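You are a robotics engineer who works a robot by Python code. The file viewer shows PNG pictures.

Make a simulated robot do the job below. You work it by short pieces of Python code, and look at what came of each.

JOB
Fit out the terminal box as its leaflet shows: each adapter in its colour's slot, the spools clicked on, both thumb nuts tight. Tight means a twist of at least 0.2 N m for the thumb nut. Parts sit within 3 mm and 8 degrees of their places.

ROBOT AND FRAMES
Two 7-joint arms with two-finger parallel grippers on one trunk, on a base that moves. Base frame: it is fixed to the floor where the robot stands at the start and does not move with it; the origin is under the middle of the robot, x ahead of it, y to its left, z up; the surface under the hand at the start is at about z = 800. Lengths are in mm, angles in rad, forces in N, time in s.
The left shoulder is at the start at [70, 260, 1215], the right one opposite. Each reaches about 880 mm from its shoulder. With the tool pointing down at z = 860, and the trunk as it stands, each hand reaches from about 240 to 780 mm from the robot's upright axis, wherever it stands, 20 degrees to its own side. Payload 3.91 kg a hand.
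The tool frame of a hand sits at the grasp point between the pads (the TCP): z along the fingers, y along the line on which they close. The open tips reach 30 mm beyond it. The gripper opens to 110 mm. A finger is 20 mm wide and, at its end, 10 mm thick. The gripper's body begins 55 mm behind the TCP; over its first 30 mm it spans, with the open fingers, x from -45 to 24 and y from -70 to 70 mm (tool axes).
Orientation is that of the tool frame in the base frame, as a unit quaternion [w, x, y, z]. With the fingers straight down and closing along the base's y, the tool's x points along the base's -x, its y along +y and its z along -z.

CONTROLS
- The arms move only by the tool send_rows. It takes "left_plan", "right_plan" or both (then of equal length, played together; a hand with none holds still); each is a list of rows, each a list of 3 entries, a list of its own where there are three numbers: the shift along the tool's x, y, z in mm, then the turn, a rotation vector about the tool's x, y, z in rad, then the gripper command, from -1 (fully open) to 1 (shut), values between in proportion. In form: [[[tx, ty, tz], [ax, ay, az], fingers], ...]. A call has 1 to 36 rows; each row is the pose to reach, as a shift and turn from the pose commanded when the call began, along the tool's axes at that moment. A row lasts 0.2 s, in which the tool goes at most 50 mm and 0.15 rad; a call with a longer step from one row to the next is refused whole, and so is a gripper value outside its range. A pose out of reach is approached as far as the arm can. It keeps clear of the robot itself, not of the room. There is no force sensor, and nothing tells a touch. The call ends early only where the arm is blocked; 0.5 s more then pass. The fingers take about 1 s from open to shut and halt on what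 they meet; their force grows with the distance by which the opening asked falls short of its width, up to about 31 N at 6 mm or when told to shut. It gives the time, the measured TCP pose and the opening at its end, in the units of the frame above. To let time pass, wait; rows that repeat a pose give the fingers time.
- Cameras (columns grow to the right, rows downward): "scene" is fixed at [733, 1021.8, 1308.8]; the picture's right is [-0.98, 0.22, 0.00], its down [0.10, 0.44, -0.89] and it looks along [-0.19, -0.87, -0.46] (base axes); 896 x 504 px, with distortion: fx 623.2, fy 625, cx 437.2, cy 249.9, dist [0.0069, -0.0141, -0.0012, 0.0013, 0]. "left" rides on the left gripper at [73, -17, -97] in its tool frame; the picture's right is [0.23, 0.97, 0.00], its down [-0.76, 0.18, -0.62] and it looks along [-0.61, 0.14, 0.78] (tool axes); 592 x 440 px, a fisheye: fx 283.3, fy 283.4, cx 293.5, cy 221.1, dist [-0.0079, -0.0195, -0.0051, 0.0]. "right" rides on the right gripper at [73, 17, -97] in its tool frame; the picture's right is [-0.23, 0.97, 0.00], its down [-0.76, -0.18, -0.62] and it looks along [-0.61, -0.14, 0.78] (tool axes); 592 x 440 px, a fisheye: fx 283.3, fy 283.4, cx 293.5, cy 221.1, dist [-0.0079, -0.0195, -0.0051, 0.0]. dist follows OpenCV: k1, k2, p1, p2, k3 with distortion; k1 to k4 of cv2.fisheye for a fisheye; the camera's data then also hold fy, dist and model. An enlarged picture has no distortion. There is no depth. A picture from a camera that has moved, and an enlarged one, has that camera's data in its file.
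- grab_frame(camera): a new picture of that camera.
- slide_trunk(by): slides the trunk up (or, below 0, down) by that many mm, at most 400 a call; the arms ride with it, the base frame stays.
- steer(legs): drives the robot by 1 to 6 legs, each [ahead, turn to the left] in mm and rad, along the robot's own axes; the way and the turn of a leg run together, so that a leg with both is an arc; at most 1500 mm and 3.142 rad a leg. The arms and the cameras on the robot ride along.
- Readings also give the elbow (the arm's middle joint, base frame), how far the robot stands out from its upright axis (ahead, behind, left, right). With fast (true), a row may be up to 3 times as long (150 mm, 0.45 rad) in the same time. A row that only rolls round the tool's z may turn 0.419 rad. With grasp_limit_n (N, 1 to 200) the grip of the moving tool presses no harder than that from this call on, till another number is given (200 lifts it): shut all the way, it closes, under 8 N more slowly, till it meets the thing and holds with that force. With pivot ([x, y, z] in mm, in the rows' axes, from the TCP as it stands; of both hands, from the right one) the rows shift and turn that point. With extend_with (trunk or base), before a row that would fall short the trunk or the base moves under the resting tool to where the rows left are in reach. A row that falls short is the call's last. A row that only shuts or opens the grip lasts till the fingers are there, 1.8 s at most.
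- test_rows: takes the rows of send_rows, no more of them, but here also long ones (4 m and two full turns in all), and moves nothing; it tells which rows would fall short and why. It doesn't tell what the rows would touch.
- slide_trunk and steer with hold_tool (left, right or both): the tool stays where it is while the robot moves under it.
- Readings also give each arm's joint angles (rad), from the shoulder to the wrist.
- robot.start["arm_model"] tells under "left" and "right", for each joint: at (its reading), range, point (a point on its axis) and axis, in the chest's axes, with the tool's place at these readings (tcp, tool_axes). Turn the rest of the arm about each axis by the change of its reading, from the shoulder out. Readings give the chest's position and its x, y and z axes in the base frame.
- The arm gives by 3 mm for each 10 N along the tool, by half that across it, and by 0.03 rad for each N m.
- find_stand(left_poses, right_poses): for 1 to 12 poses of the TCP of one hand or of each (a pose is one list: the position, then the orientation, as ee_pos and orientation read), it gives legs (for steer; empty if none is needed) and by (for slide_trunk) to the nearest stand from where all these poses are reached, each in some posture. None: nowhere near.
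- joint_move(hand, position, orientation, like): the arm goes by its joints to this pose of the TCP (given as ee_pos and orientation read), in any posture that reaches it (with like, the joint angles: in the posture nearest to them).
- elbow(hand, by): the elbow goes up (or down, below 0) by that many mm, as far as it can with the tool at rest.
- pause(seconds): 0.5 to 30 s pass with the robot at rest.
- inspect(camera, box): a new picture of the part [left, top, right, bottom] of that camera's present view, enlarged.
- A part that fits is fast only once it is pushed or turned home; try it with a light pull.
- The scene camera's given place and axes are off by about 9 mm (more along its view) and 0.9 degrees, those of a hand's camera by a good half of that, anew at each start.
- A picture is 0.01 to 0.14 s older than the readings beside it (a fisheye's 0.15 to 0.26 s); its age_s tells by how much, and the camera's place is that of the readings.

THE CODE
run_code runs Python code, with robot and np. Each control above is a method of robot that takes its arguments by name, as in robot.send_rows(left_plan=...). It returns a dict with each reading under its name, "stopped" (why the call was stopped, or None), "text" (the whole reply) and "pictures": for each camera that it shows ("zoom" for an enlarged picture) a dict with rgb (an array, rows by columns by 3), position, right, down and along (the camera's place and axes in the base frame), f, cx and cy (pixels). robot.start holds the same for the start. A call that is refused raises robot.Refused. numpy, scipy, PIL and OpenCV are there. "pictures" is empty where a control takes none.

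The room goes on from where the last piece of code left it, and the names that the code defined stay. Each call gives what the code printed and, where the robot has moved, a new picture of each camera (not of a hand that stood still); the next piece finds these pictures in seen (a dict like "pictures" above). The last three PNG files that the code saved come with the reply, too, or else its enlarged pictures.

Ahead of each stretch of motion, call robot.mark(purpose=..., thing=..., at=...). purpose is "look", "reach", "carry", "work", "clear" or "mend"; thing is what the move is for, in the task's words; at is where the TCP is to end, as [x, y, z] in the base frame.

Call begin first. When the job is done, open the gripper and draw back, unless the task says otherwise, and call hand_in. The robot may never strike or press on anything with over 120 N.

Request:
begin()

```text
The code runs in /workdir/runs/start0.
clock: 0.0
left_ee_pos: [468.3, 426.9, 1107.4]
left_orientation: [0.001, -0.001, 1.0, 0.0]
left_width: 110.1
left_joint angles: [-0.565, 2.375, 0.489, 1.908, -1.103, 0.532, 2.461]
left_elbow: [241.1, 510.1, 1436.4]
right_ee_pos: [456.3, -29.6, 1135.6]
right_orientation: [0.0, 0.001, 1.0, -0.001]
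right_width: 110.3
right_joint angles: [2.185, 0.091, -1.777, 1.777, -1.292, 0.569, -3.011]
right_elbow: [386.9, -266.7, 1429.5]
trunk travel left (down, up): [-725.0, 215.0]
robot x, y, heading: [-3.2, -3.3, 0.002]
stands out: [522.0, 284.0, 596.0, 330.0]
chest position: [0.4, 0.8, 1214.0]
chest axes: [[1.0, 0.0, -0.0002], [0.0, 1.0, -0.0002], [0.0002, 0.0002, 1.0]]
at 0 s; pictures: scene, right, left
```

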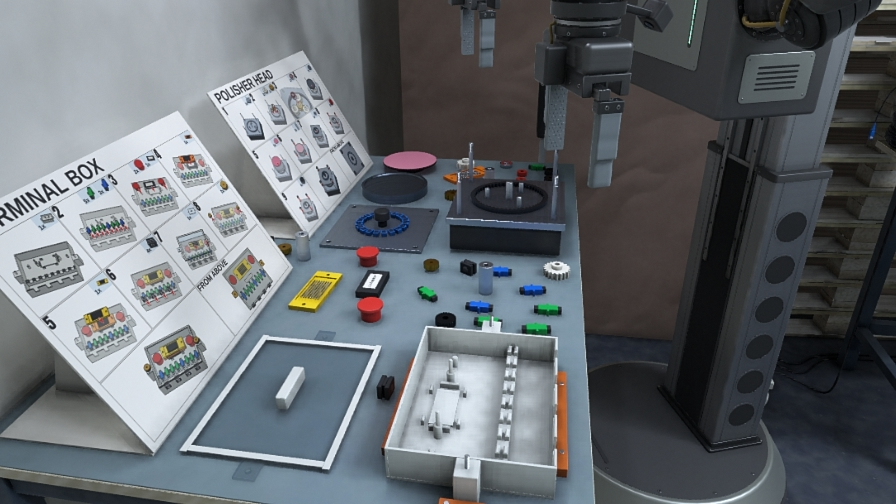

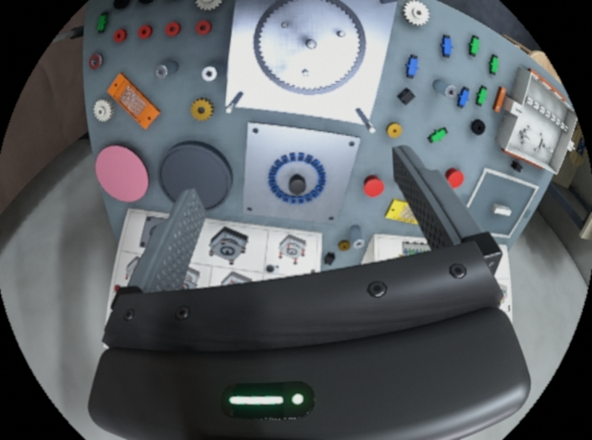

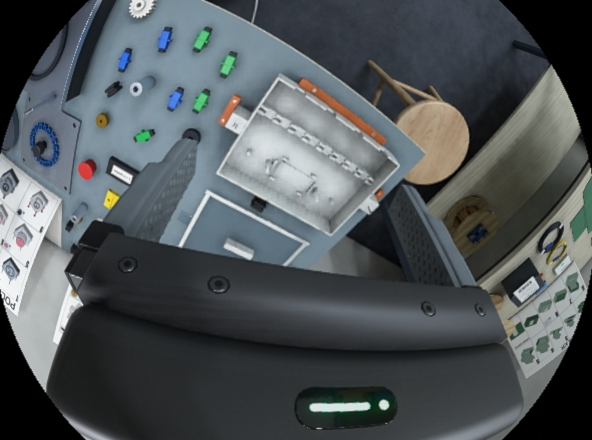

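```python
from PIL import Image
import json
print(robot.start.keys())
for k,v in robot.start['pictures'].items():
    print(k,{a:(b if a!='rgb' else b.shape) for a,b in v.items()})
print(robot.start['arm_model'])
def zoom(cam,box,name=None):
    r=robot.inspect(camera=cam,box=box)
    p=r['pictures']['zoom']
    if name: Image.fromarray(p['rgb']).save(name)
    return p
p=zoom('scene',[0,100,300,460],'a.png'); print(p['rgb'].shape, {a:b for a,b in p.items() if a!='rgb'})
p=zoom('scene',[0,190,150,310],'b.png')
p=zoom('scene',[110,130,260,250],'c.png')
```

```text
dict_keys(['stopped', 'text', 'clock', 'left_ee_pos', 'left_orientation', 'left_width', 'left_joint angles', 'left_elbow', 'right_ee_pos', 'right_orientation', 'right_width', 'right_joint angles', 'right_elbow', 'trunk travel left (down, up)', 'robot x, y, heading', 'stands out', 'chest position', 'chest axes', 'pictures', 'arm_model'])
scene {'position': array([ 733. , 1021.8, 1308.8]), 'right': array([-0.9758,  0.2188,  0.    ]), 'down': array([ 0.0996,  0.4442, -0.8904]), 'along': array([-0.1948, -0.8688, -0.4552]), 'f': 623.2, 'cx': 437.2, 'cy': 249.9, 'fy': 625.0, 'dist': array([ 0.0069, -0.0141, -0.0012,  0.0013,  0.    ]), 'model': 'radial', 'age_s': 0.024, 'rgb': (504, 896, 3)}
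right {'position': array([ 383.2,  -13.3, 1234.6]), 'right': array([ 0.2259,  0.9742, -0.0011]), 'down': array([ 0.7632, -0.1763,  0.6216]), 'along': array([ 0.6054, -0.1413, -0.7833]), 'f': 283.3, 'cx': 293.5, 'cy': 221.1, 'fy': 283.4, 'dist': array([-0.0079, -0.0195, -0.0051,  0.    ]), 'model': 'fisheye', 'age_s': 0.225, 'rgb': (440, 592, 3)}
left {'position': array([ 394. ,  409.2, 1205.6]), 'right': array([-2.264e-01,  9.740e-01,  1.000e-04]), 'down': array([0.7617, 0.177 , 0.6234]), 'along': array([ 0.6072,  0.1412, -0.7819]), 'f': 283.3, 'cx': 293.5, 'cy': 221.1, 'fy': 283.4, 'dist': array([-0.0079, -0.0195, -0.0051,  0.    ]), 'model': 'fisheye', 'age_s': 0.198, 'rgb': (440, 592, 3)}
{'left': {'at': [-0.56618, 2.37522, 0.48852, 1.90834, -1.10235, 0.5325, 2.46109], 'range': [[-1.15192, 2.96706], [-0.40143, 2.56563], [-2.56563, 2.56563], [0.03491, 2.51327], [-1.46608, 1.46608], [-2.00713, 2.00713], [-3.00197, 3.00197]], 'point': [[69.8, 187.6, 0.1], [69.8, 259.9, 0.1], [113.7, 338.7, 69.2], [244.5, 511.8, 224.1], [437.0, 401.3, 149.6], [467.6, 426.1, 82.8], [467.6, 426.2, 27.8]], 'axis': [[0.0, -1.0, -0.0002], [0.8441, 0.0001, -0.5362], [-0.3863, -0.6934, -0.6082], [0.0678, 0.6363, -0.7685], [-0.6691, -0.5423, -0.5081], [-0.6297, 0.7768, 0.0001], [-0.0002, -0.0003, 1.0]], 'slides': [False, False, False, False, False, False, False], 'tcp': [467.6, 426.2, -107.2], 'tool_axes': [[-1.0, -0.0006, -0.0002], [-0.0006, 1.0, 0.0003], [0.0002, 0.0003, -1.0]]}, 'right': {'at': [2.18533, 0.09023, -1.77762, 1.77622, -1.29242, 0.56828, -3.00999], 'range': [[-1.15192, 2.96706], [-0.40143, 2.56563], [-2.56563, 2.56563], [0.03491, 2.51327], [-1.46608, 1.46608], [-2.00713, 2.00713], [-3.00197, 3.00197]], 'point': [[69.8, -188.0, 0.1], [69.8, -260.4, 0.0], [162.2, -270.6, 65.2], [383.6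, -264.3, 213.7], [414.2, -35.1, 176.7], [455.6, -29.6, 111.4], [455.6, -29.6, 56.4]], 'axis': [[0.0, -1.0, -0.0002], [0.5767, 0.0001, -0.817], [0.8136, -0.0902, 0.5743], [-0.5493, 0.2043, 0.8103], [0.8354, 0.1106, 0.5384], [-0.1313, 0.9913, 0.0002], [0.0003, 0.0002, -1.0]], 'slides': [False, False, False, False, False, False, False], 'tcp': [455.7, -29.6, -78.6], 'tool_axes': [[-1.0, -0.0001, -0.0003], [-0.0001, 1.0, 0.0002], [0.0003, 0.0002, -1.0]]}}
(506, 896, 3) {'position': array([ 733. , 1021.8, 1308.8]), 'right': array([-0.9758,  0.2188,  0.    ]), 'down': array([ 0.0996,  0.4442, -0.8904]), 'along': array([-0.1948, -0.8688, -0.4552]), 'f': 875.0, 'cx': 649.0, 'cy': 209.6, 'age_s': 0.024}
at 0 s; pictures: a.png, b.png, c.png
```

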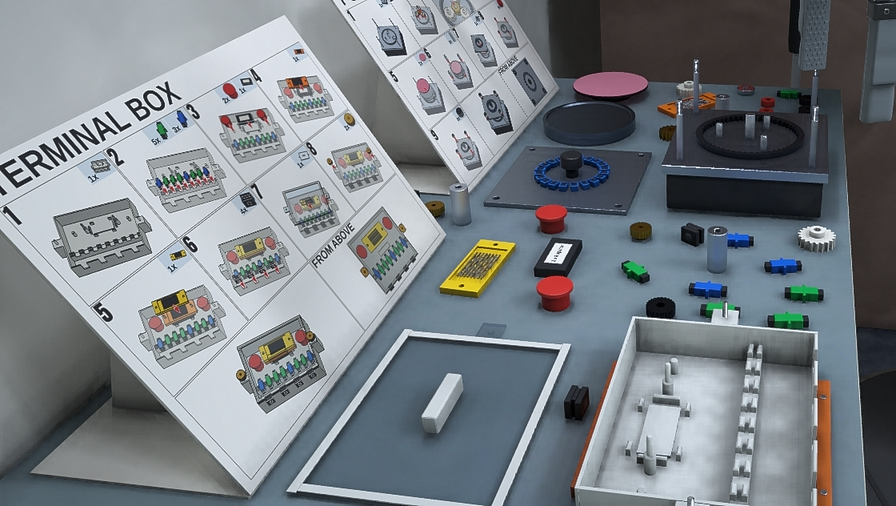

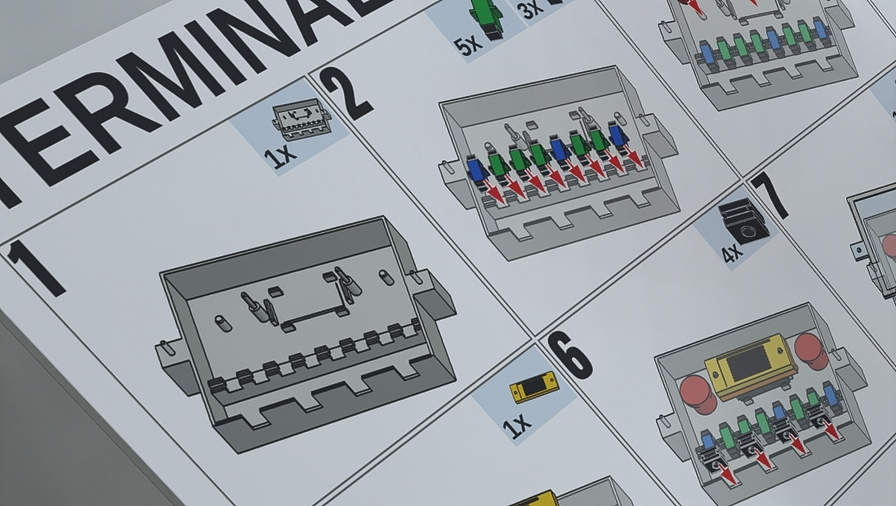

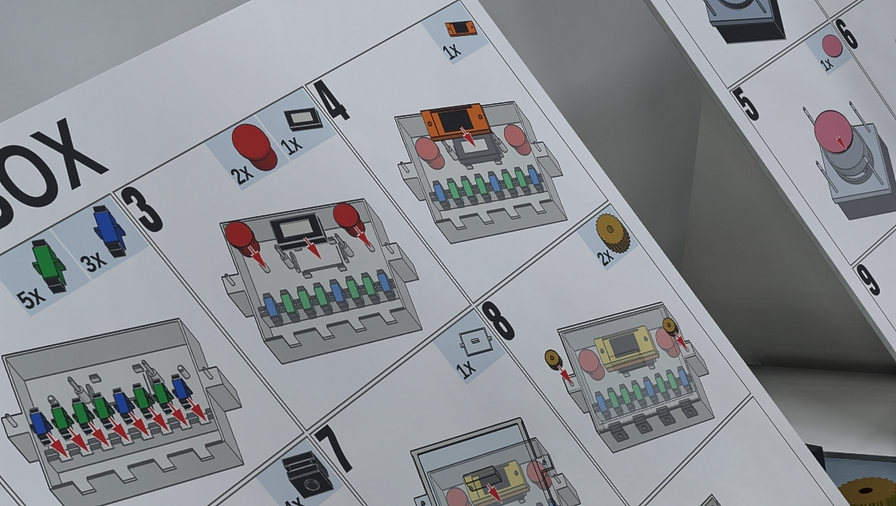

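```python
import cv2
def big(cam,box,name=None):
    return zoom(cam,box,name)
# build mosaic of scene at 6x in undistorted coords
def mosaic(cam, x0,y0,x1,y1, S=6):
    base=robot.grab_frame(camera=cam)['pictures'][cam]
    W=int((x1-x0)*S);H=int((y1-y0)*S)
    out=np.zeros((H,W,3),np.uint8)
    tw,th=896/6,504/6
    f0=base['f']
    ys=np.arange(y0,y1,th*0.8); xs=np.arange(x0,x1,tw*0.8)
    for yy in ys:
        for xx in xs:
            xx_=min(xx,896-tw); yy_=min(yy,504-th)
            p=zoom(cam,[xx_,yy_,xx_+tw,yy_+th])
            s=f0*S/p['f']
            M=np.array([[s,0,(base['cx']-x0)*S-p['cx']*s],[0,s,(base['cy']-y0)*S-p['cy']*s]])
            w=cv2.warpAffine(p['rgb'],M,(W,H),flags=cv2.INTER_CUBIC)
            m=cv2.warpAffine(np.ones(p['rgb'].shape[:2],np.uint8),M,(W,H),flags=cv2.INTER_NEAREST)
            m=cv2.erode(m,np.ones((5,5),np.uint8))
            out[m>0]=w[m>0]
    cam_=dict(position=base['position'],right=base['right'],down=base['down'],along=base['along'],f=f0*S,cx=(base['cx']-x0)*S,cy=(base['cy']-y0)*S,rgb=out)
    return cam_
p=zoom('scene',[0,190,150,274])
print({a:b for a,b in p.items() if a!='rgb'})
SM=mosaic('scene',0,40,640,504)
Image.fromarray(SM['rgb']).save('mosaic.png')
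print(SM['rgb'].shape)
```

```text
{'position': array([ 733. , 1021.8, 1308.8]), 'right': array([-0.9758,  0.2188,  0.    ]), 'down': array([ 0.0996,  0.4442, -0.8904]), 'along': array([-0.1948, -0.8688, -0.4552]), 'f': 3698.1, 'cx': 2601.7, 'cy': 357.0, 'age_s': 0.024}
(2784, 3840, 3)
at 0 s; pictures: 046_zoom.png, 047_zoom.png, 048_zoom.png
```

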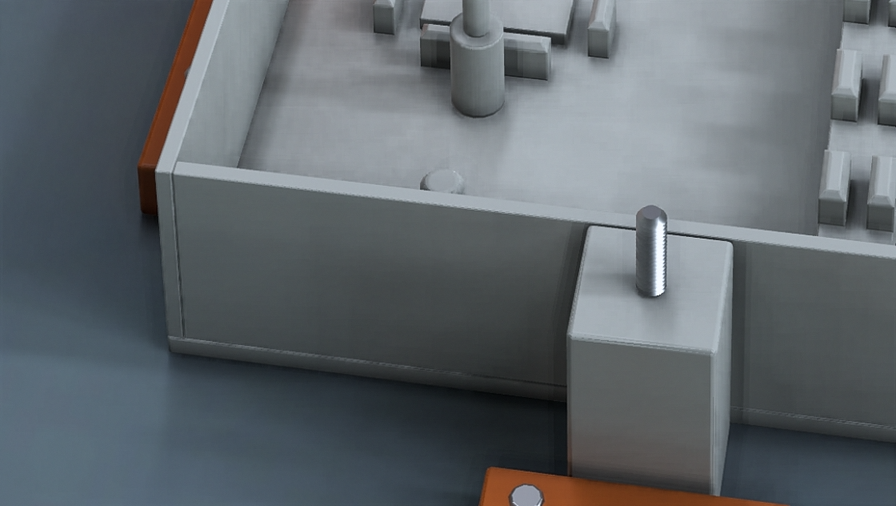

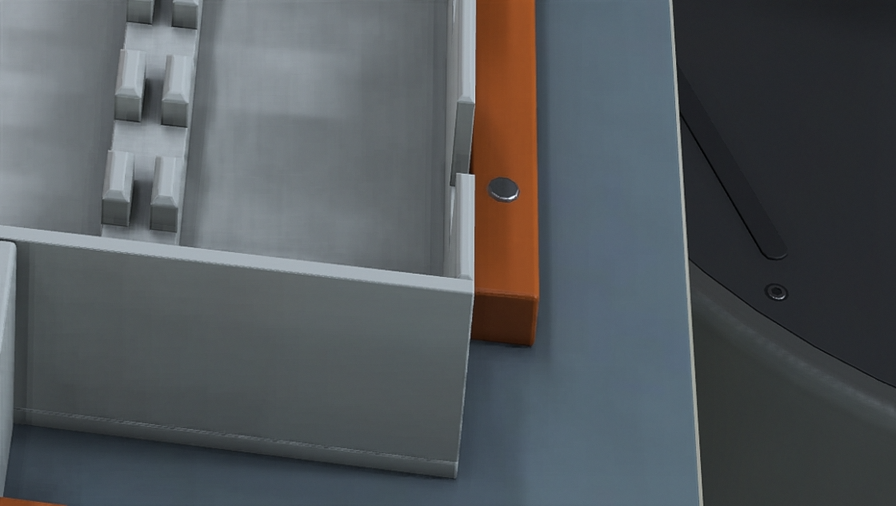

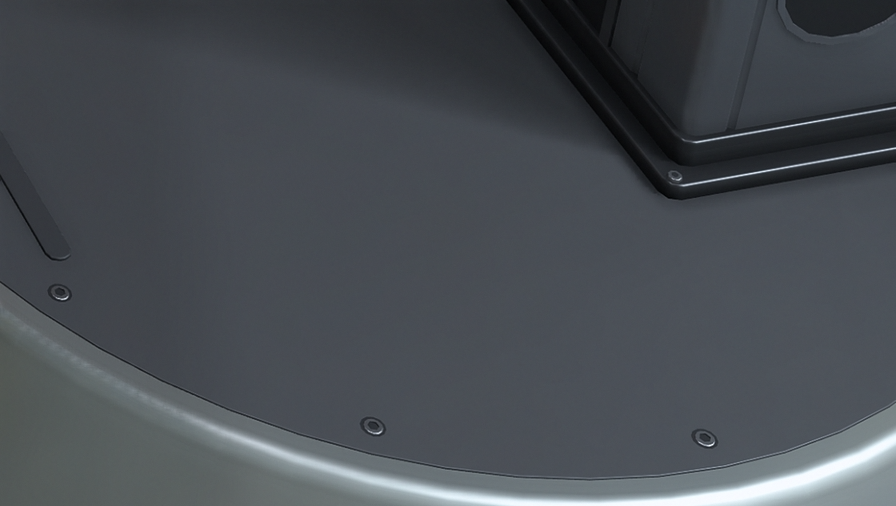

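```python
import os
print(os.getcwd(), [f for f in os.listdir('.') if 'zoom' not in f])
M=SM['rgb']
# leaflet corners in scene px: TL(off), TR (178,111), BR(293,269), BL(153,455)
def sp(x,y): return [x*6,(y-40)*6]
src=np.float32([sp(-80,240),sp(178,111),sp(293,269),sp(153,455)])
dst=np.float32([[0,0],[2000,0],[2000,1600],[0,1600]])
Hm=cv2.getPerspectiveTransform(src,dst)
L=cv2.warpPerspective(M,Hm,(2000,1600),flags=cv2.INTER_CUBIC)
Image.fromarray(L).resize((1250,1000),Image.LANCZOS).save('leaf.png')
```

```text
/workdir/runs/start0 ['now.json', '.link', 'mosaic.png', '.new', 'a.png', '.mark', 'c.png', '.shown', 'printed.txt', 'pics', 'b.png']
at 0 s; pictures: leaf.png
```

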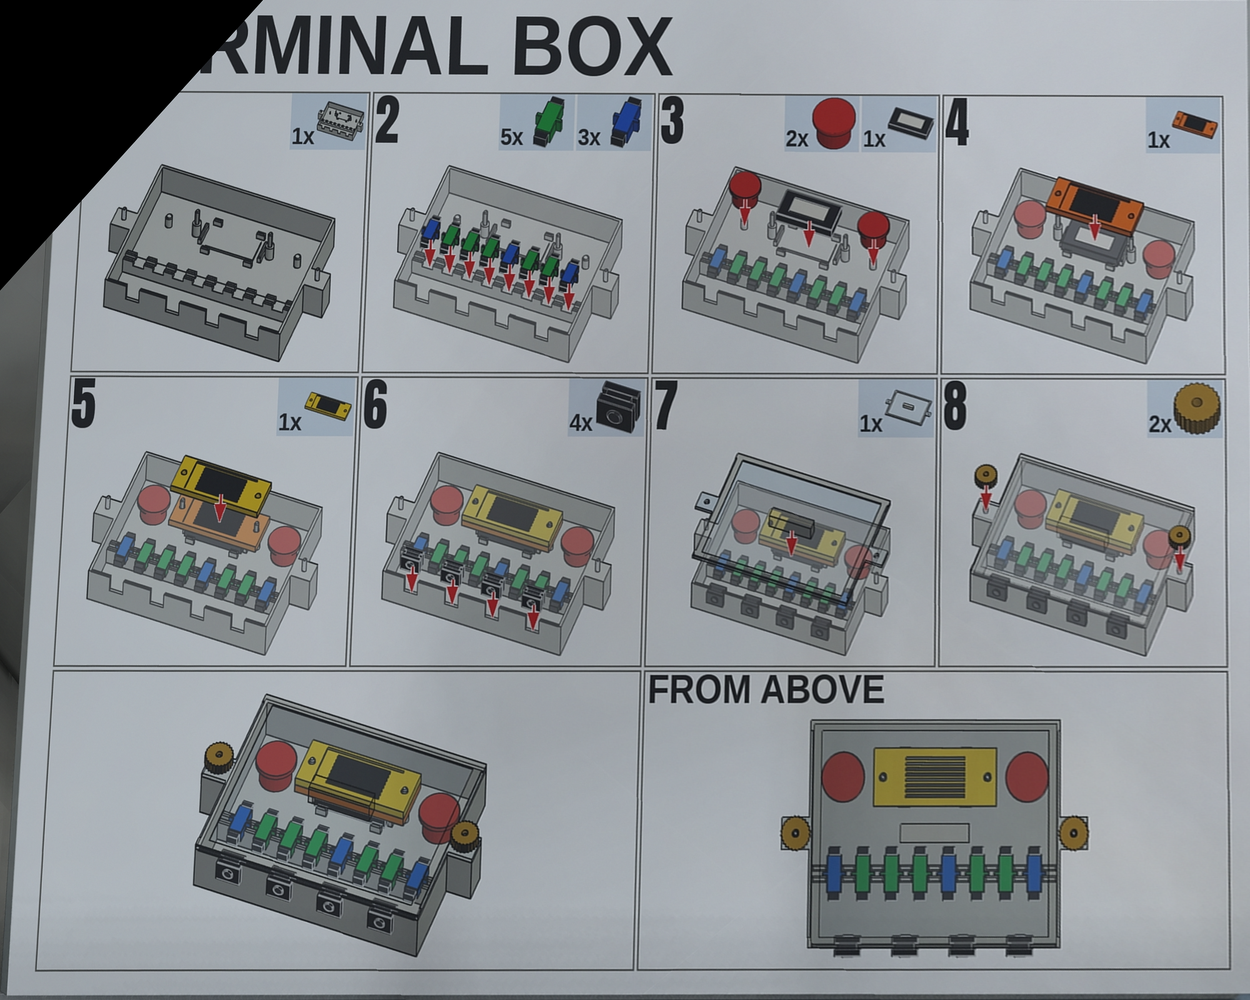

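```python
dst2=np.float32([[0,0],[4000,0],[4000,2800],[0,2800]])
L2=cv2.warpPerspective(M,cv2.getPerspectiveTransform(src,dst2),(4000,2800),flags=cv2.INTER_CUBIC)
Image.fromarray(L2[1860:2750,2300:3650]).save('a.png')
Image.fromarray(L2[1860:2750,450:1800]).save('b.png')
Image.fromarray(L2[250:1050,1150:3000]).resize((1388,600)).save('c.png')
```

```text
at 0 s; pictures: a.png, b.png, c.png
```

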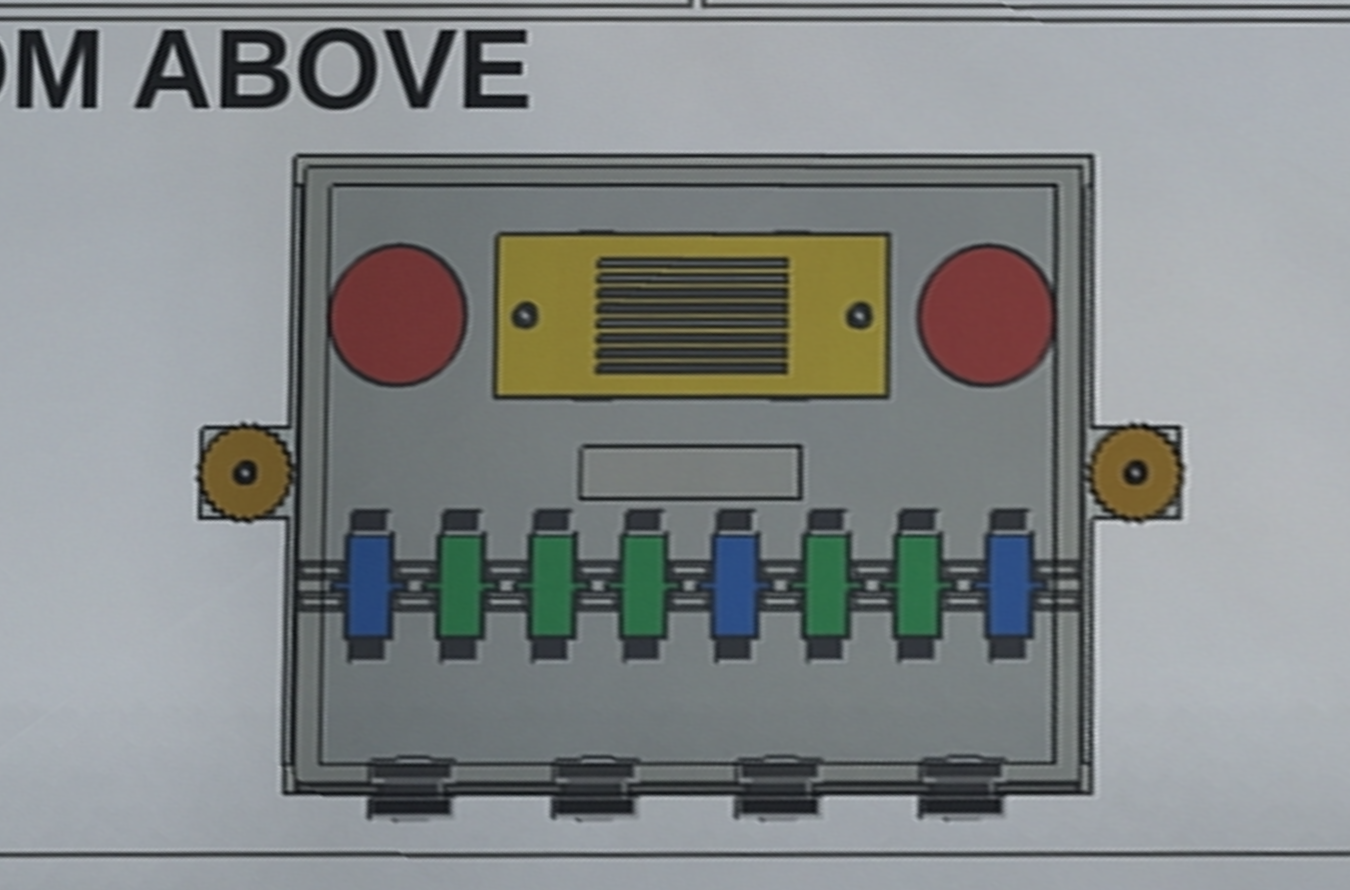

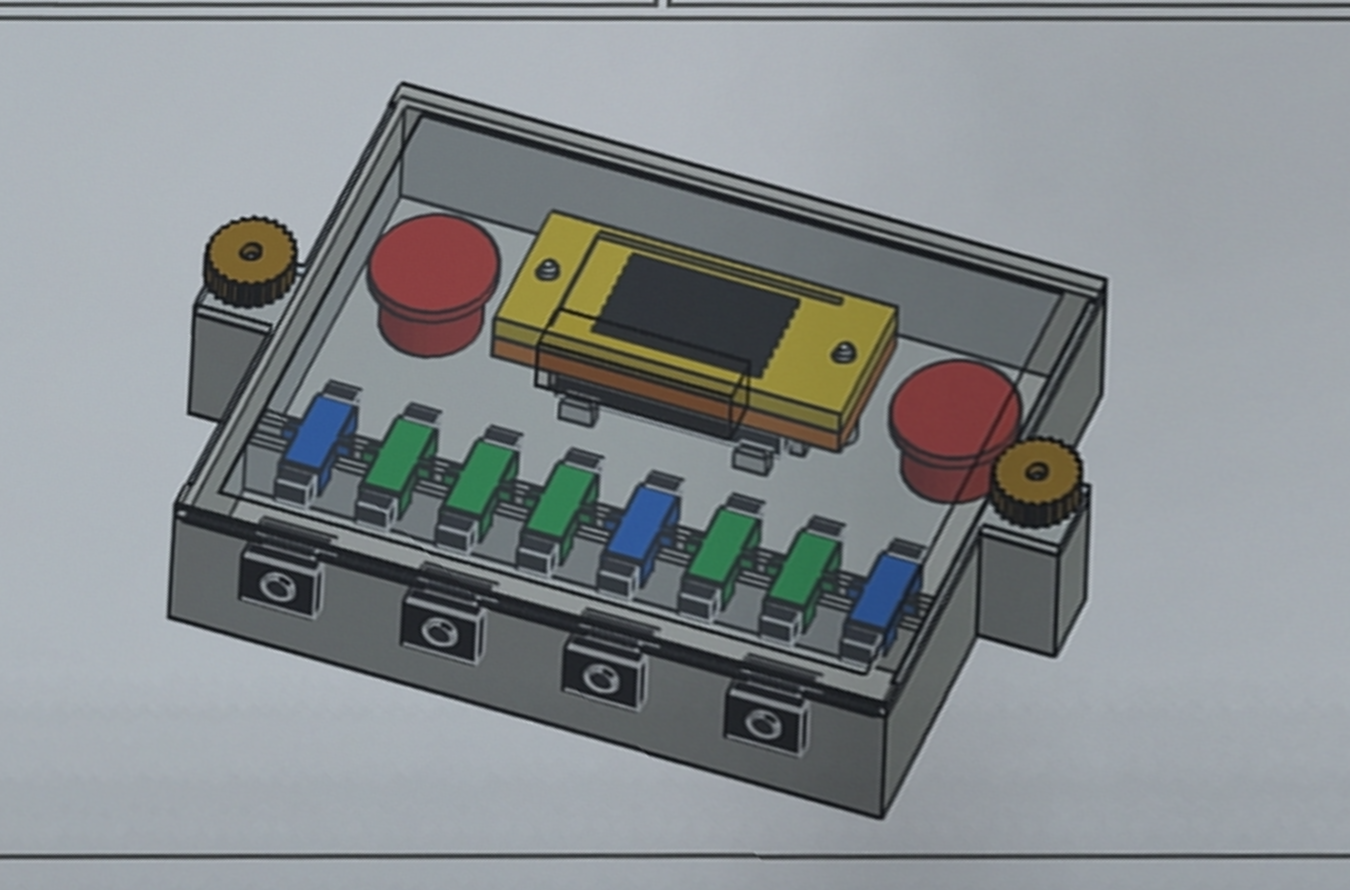

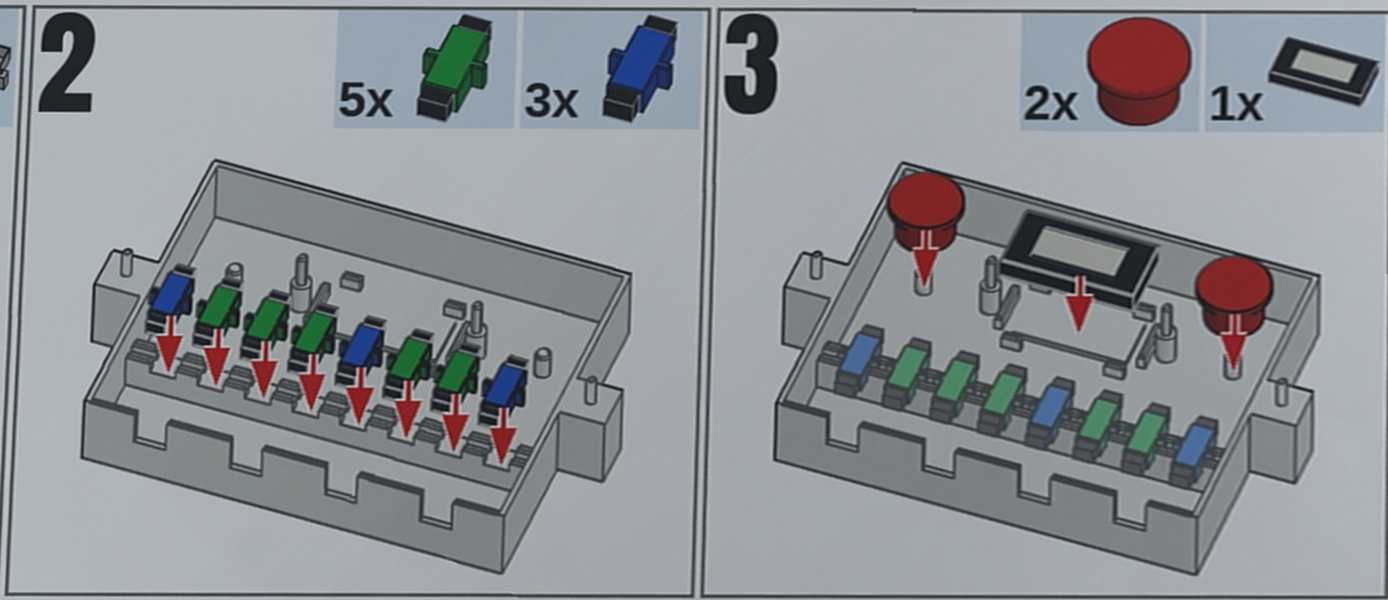

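```python
def crop(x0,y0,x1,y1,name,s=1):
    im=Image.fromarray(M[int((y0-40)*6):int((y1-40)*6),int(x0*6):int(x1*6)])
    if s!=1: im=im.resize((int(im.width*s),int(im.height*s)),Image.LANCZOS)
    im.save(name)
crop(370,310,590,504,'a.png')
crop(390,235,600,345,'b.png')
crop(260,215,420,345,'c.png')
```

```text
at 0 s; pictures: a.png, b.png, c.png
```

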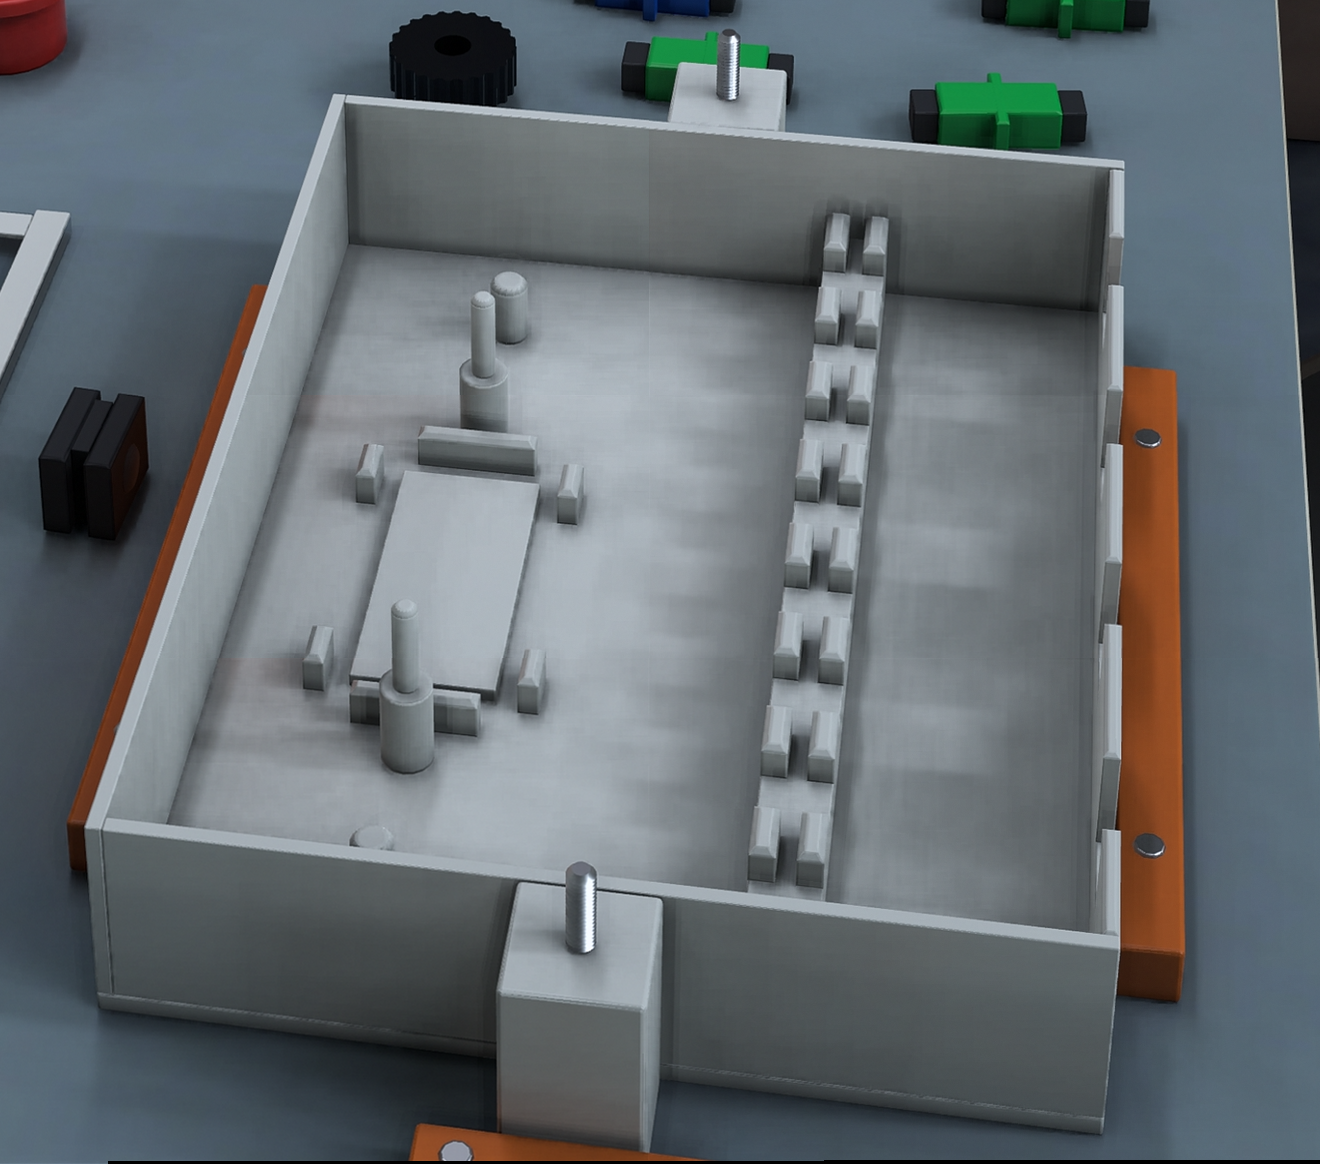

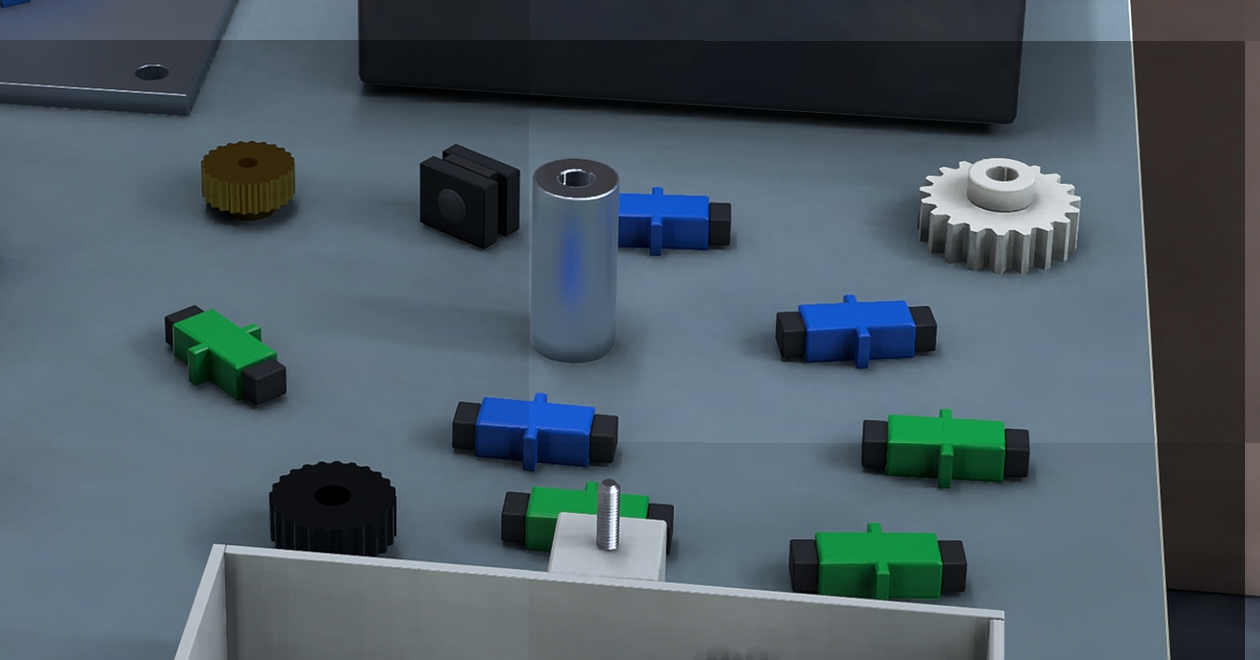

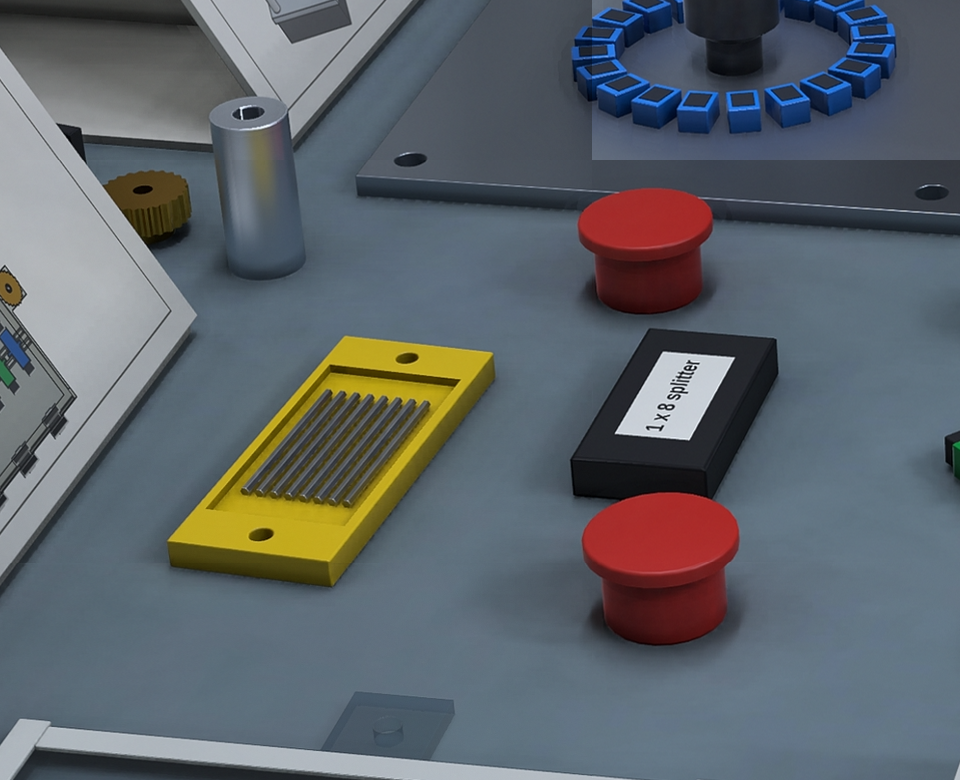

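```python
crop(160,320,400,495,'a.png',0.9)
crop(420,130,600,235,'b.png')
p=zoom('right',[70,0,250,140],'c.png'); print({a:b for a,b in p.items() if a!='rgb'})
```

```text
{'position': array([ 383.2,  -13.3, 1234.6]), 'right': array([ 0.2259,  0.9742, -0.0011]), 'down': array([ 0.7632, -0.1763,  0.6216]), 'along': array([ 0.6054, -0.1413, -0.7833]), 'f': 298.2, 'cx': 639.4, 'cy': 639.4, 'age_s': 0.225}
at 0 s; pictures: a.png, b.png, c.png
```

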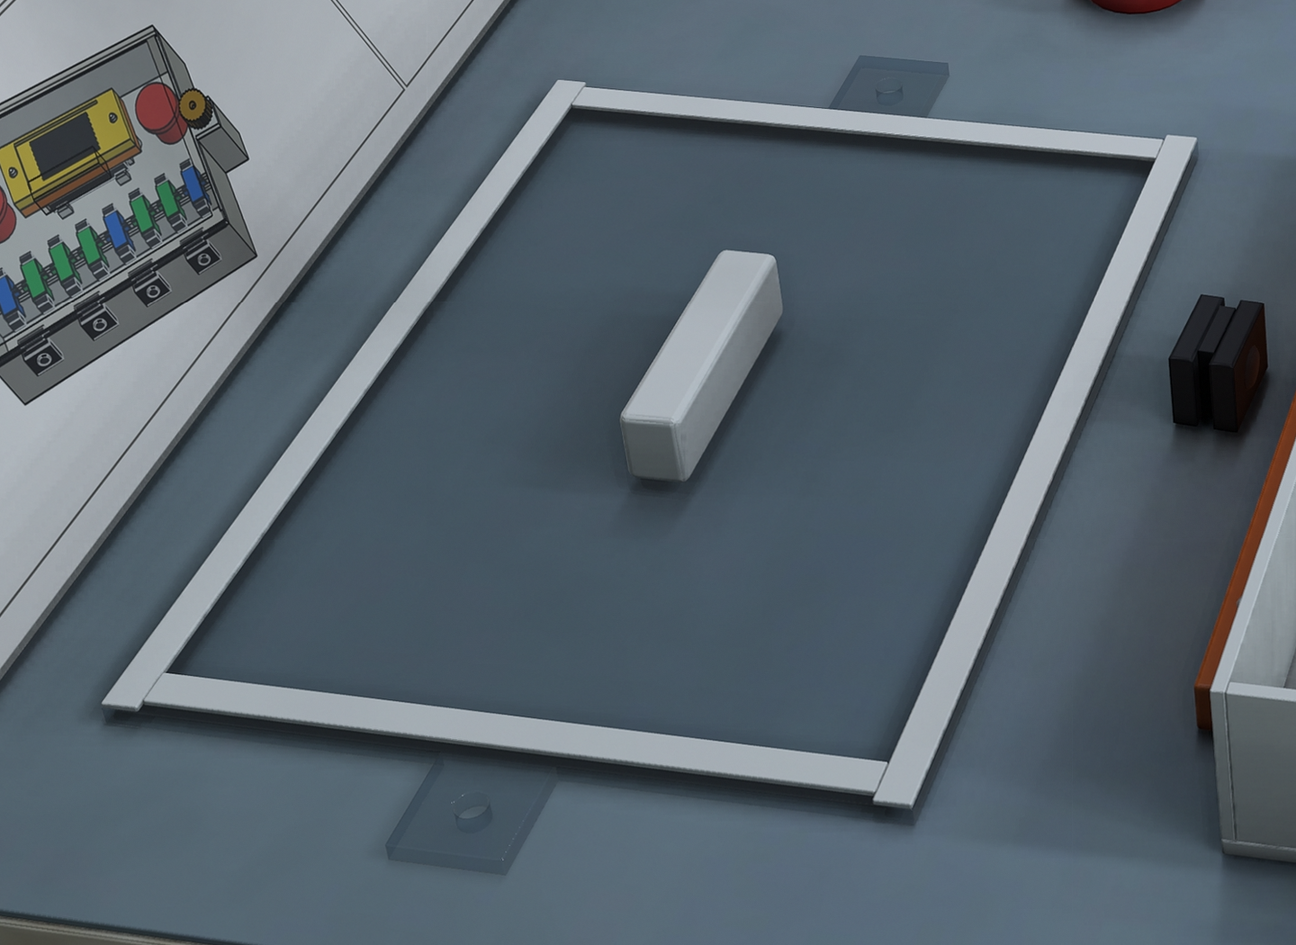

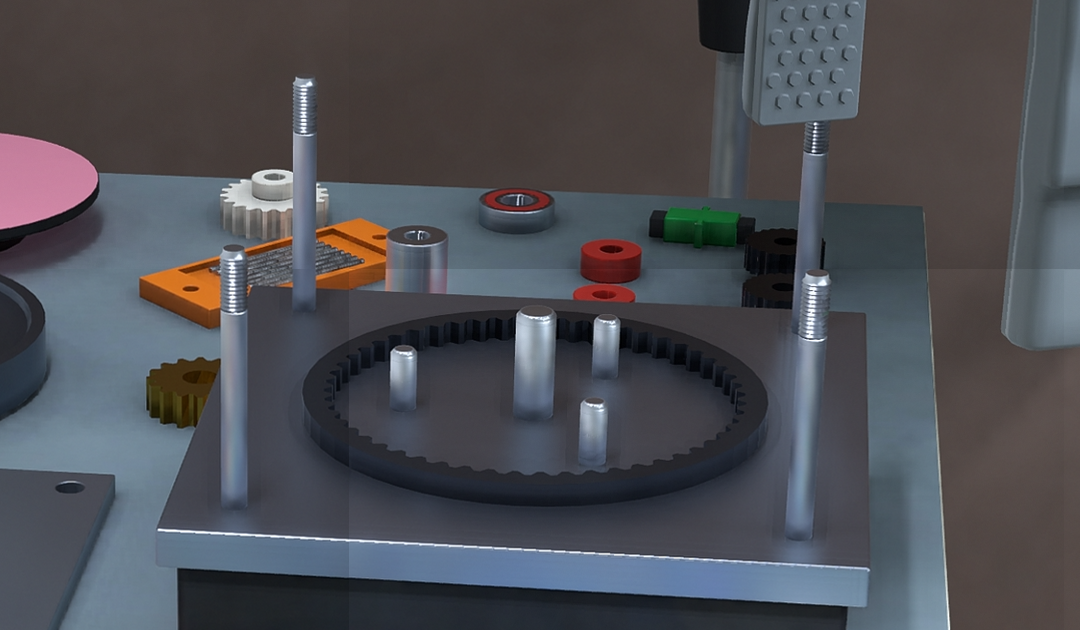

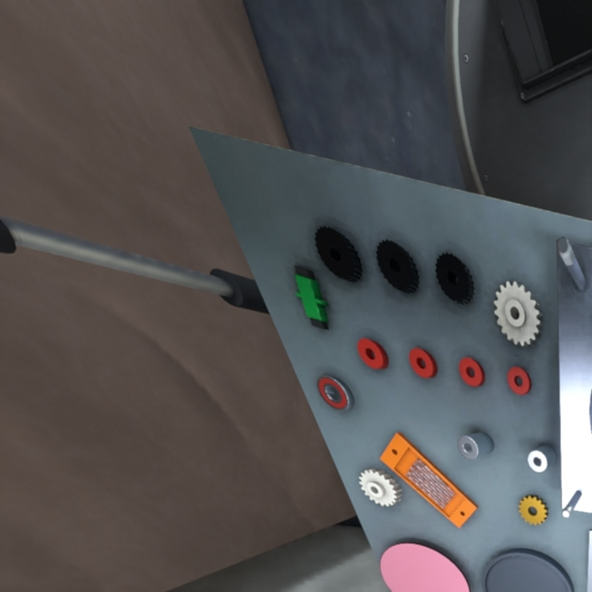

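```python
from scipy.spatial.transform import Rotation as Rot
from PIL import ImageDraw
np.set_printoptions(precision=2,suppress=True,linewidth=160)
def camR(c): 
    R=np.array([c['right'],c['down'],c['along']],float)
    u,s,vt=np.linalg.svd(R); return u@vt
def proj(c,P):
    P=np.asarray(P,float); X=(P-c['position'])@camR(c).T
    fx=c['f']; fy=c.get('fy',fx); m=c.get('model')
    if m=='fisheye':
        r=np.hypot(X[...,0],X[...,1]); th=np.arctan2(r,X[...,2]); k=c['dist']
        td=th*(1+k[0]*th**2+k[1]*th**4+k[2]*th**6+k[3]*th**8)
        x=X[...,0]/np.maximum(r,1e-9)*td; y=X[...,1]/np.maximum(r,1e-9)*td
        x=np.where(th>1.35,1e4,x)
    else:
        x=X[...,0]/X[...,2]; y=X[...,1]/X[...,2]
        if m=='radial':
            k1,k2,p1,p2,k3=c['dist']; r2=x*x+y*y; g=1+k1*r2+k2*r2**2+k3*r2**3
            x,y=x*g+2*p1*x*y+p2*(r2+2*x*x), y*g+p1*(r2+2*y*y)+2*p2*x*y
        x=np.where(X[...,2]<=1,1e4,x)
    return np.stack([fx*x+c['cx'],fy*y+c['cy']],-1)
def ray(c,uv):
    fx=c['f']; fy=c.get('fy',fx); m=c.get('model')
    K=np.array([[fx,0,c['cx']],[0,fy,c['cy']],[0,0,1.]])
    p=np.array(uv,float).reshape(1,1,2)
    if m=='fisheye': q=cv2.fisheye.undistortPoints(p,K,np.array(c['dist'],float))
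    elif m=='radial': q=cv2.undistortPoints(p,K,np.array(c['dist'],float))
    else: q=(p-[c['cx'],c['cy']])/fx
    d=np.array([*q.ravel(),1.])@camR(c); return d/np.linalg.norm(d)
def hit(c,uv,z):
    d=ray(c,uv); return c['position']+d*(z-c['position'][2])/d[2]
def tri(obs):
    A=np.zeros((3,3));b=np.zeros(3)
    for c,uv in obs:
        d=ray(c,uv);Q=np.eye(3)-np.outer(d,d);A+=Q;b+=Q@c['position']
    P=np.linalg.solve(A,b)
    return P,[float(np.linalg.norm(np.cross(P-c['position'],ray(c,uv)))) for c,uv in obs]
def ortho(cs,xr,yr,z,s,name=None,grid=50):
    # up = +x, left = +y
    if isinstance(cs,dict): cs=[cs]
    xs=xr[1]-np.arange(int((xr[1]-xr[0])*s))/s; ys=yr[1]-np.arange(int((yr[1]-yr[0])*s))/s
    X,Y=np.meshgrid(xs,ys,indexing='ij'); P=np.stack([X,Y,np.full_like(X,z)],-1)
    out=np.zeros(X.shape+(3,),np.uint8)
    for c in cs:
        uv=proj(c,P).astype(np.float32); h,w=c['rgb'].shape[:2]
        im=cv2.remap(c['rgb'],uv[...,0],uv[...,1],cv2.INTER_CUBIC)
        m=(uv[...,0]>2)&(uv[...,0]<w-3)&(uv[...,1]>2)&(uv[...,1]<h-3)
        out[m]=im[m]
    I=Image.fromarray(out)
    if grid:
        d=ImageDraw.Draw(I,'RGBA')
        for x in np.arange(np.ceil(xr[0]/grid)*grid,xr[1],grid):
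            v=(xr[1]-x)*s; d.line([(0,v),(I.width,v)],fill=(255,255,0,60)); d.text((2,v),'%g'%x,fill=(255,255,0,255))
        for y in np.arange(np.ceil(yr[0]/grid)*grid,yr[1],grid):
            u=(yr[1]-y)*s; d.line([(u,0),(u,I.height)],fill=(255,255,0,60)); d.text((u+2,2),'%g'%y,fill=(255,255,0,255))
    if name: I.save(name)
    return np.array(I)
def tiles(cam,x0,y0,x1,y1,w=100,h=74):
    out=[]
    for yy in np.arange(y0,y1,h*0.8):
        for xx in np.arange(x0,x1,w*0.8):
            xx_=min(xx,592-w);yy_=min(yy,440-h)
            try: out.append(zoom(cam,[xx_,yy_,xx_+w,yy_+h]))
            except Exception as e: pass
    return out
TL=tiles('left',0,0,420,290); TR=tiles('right',60,0,580,290)
print(len(TL),len(TR))
ortho(TL,(250,950),(-50,700),800,1.6,'a.png')
ortho(TR,(250,950),(-550,550),800,1.25,'b.png')
ortho(SM,(250,950),(-550,700),800,1.1,'c.png')
```

```text
30 35
at 0 s; pictures: a.png, b.png, c.png
```

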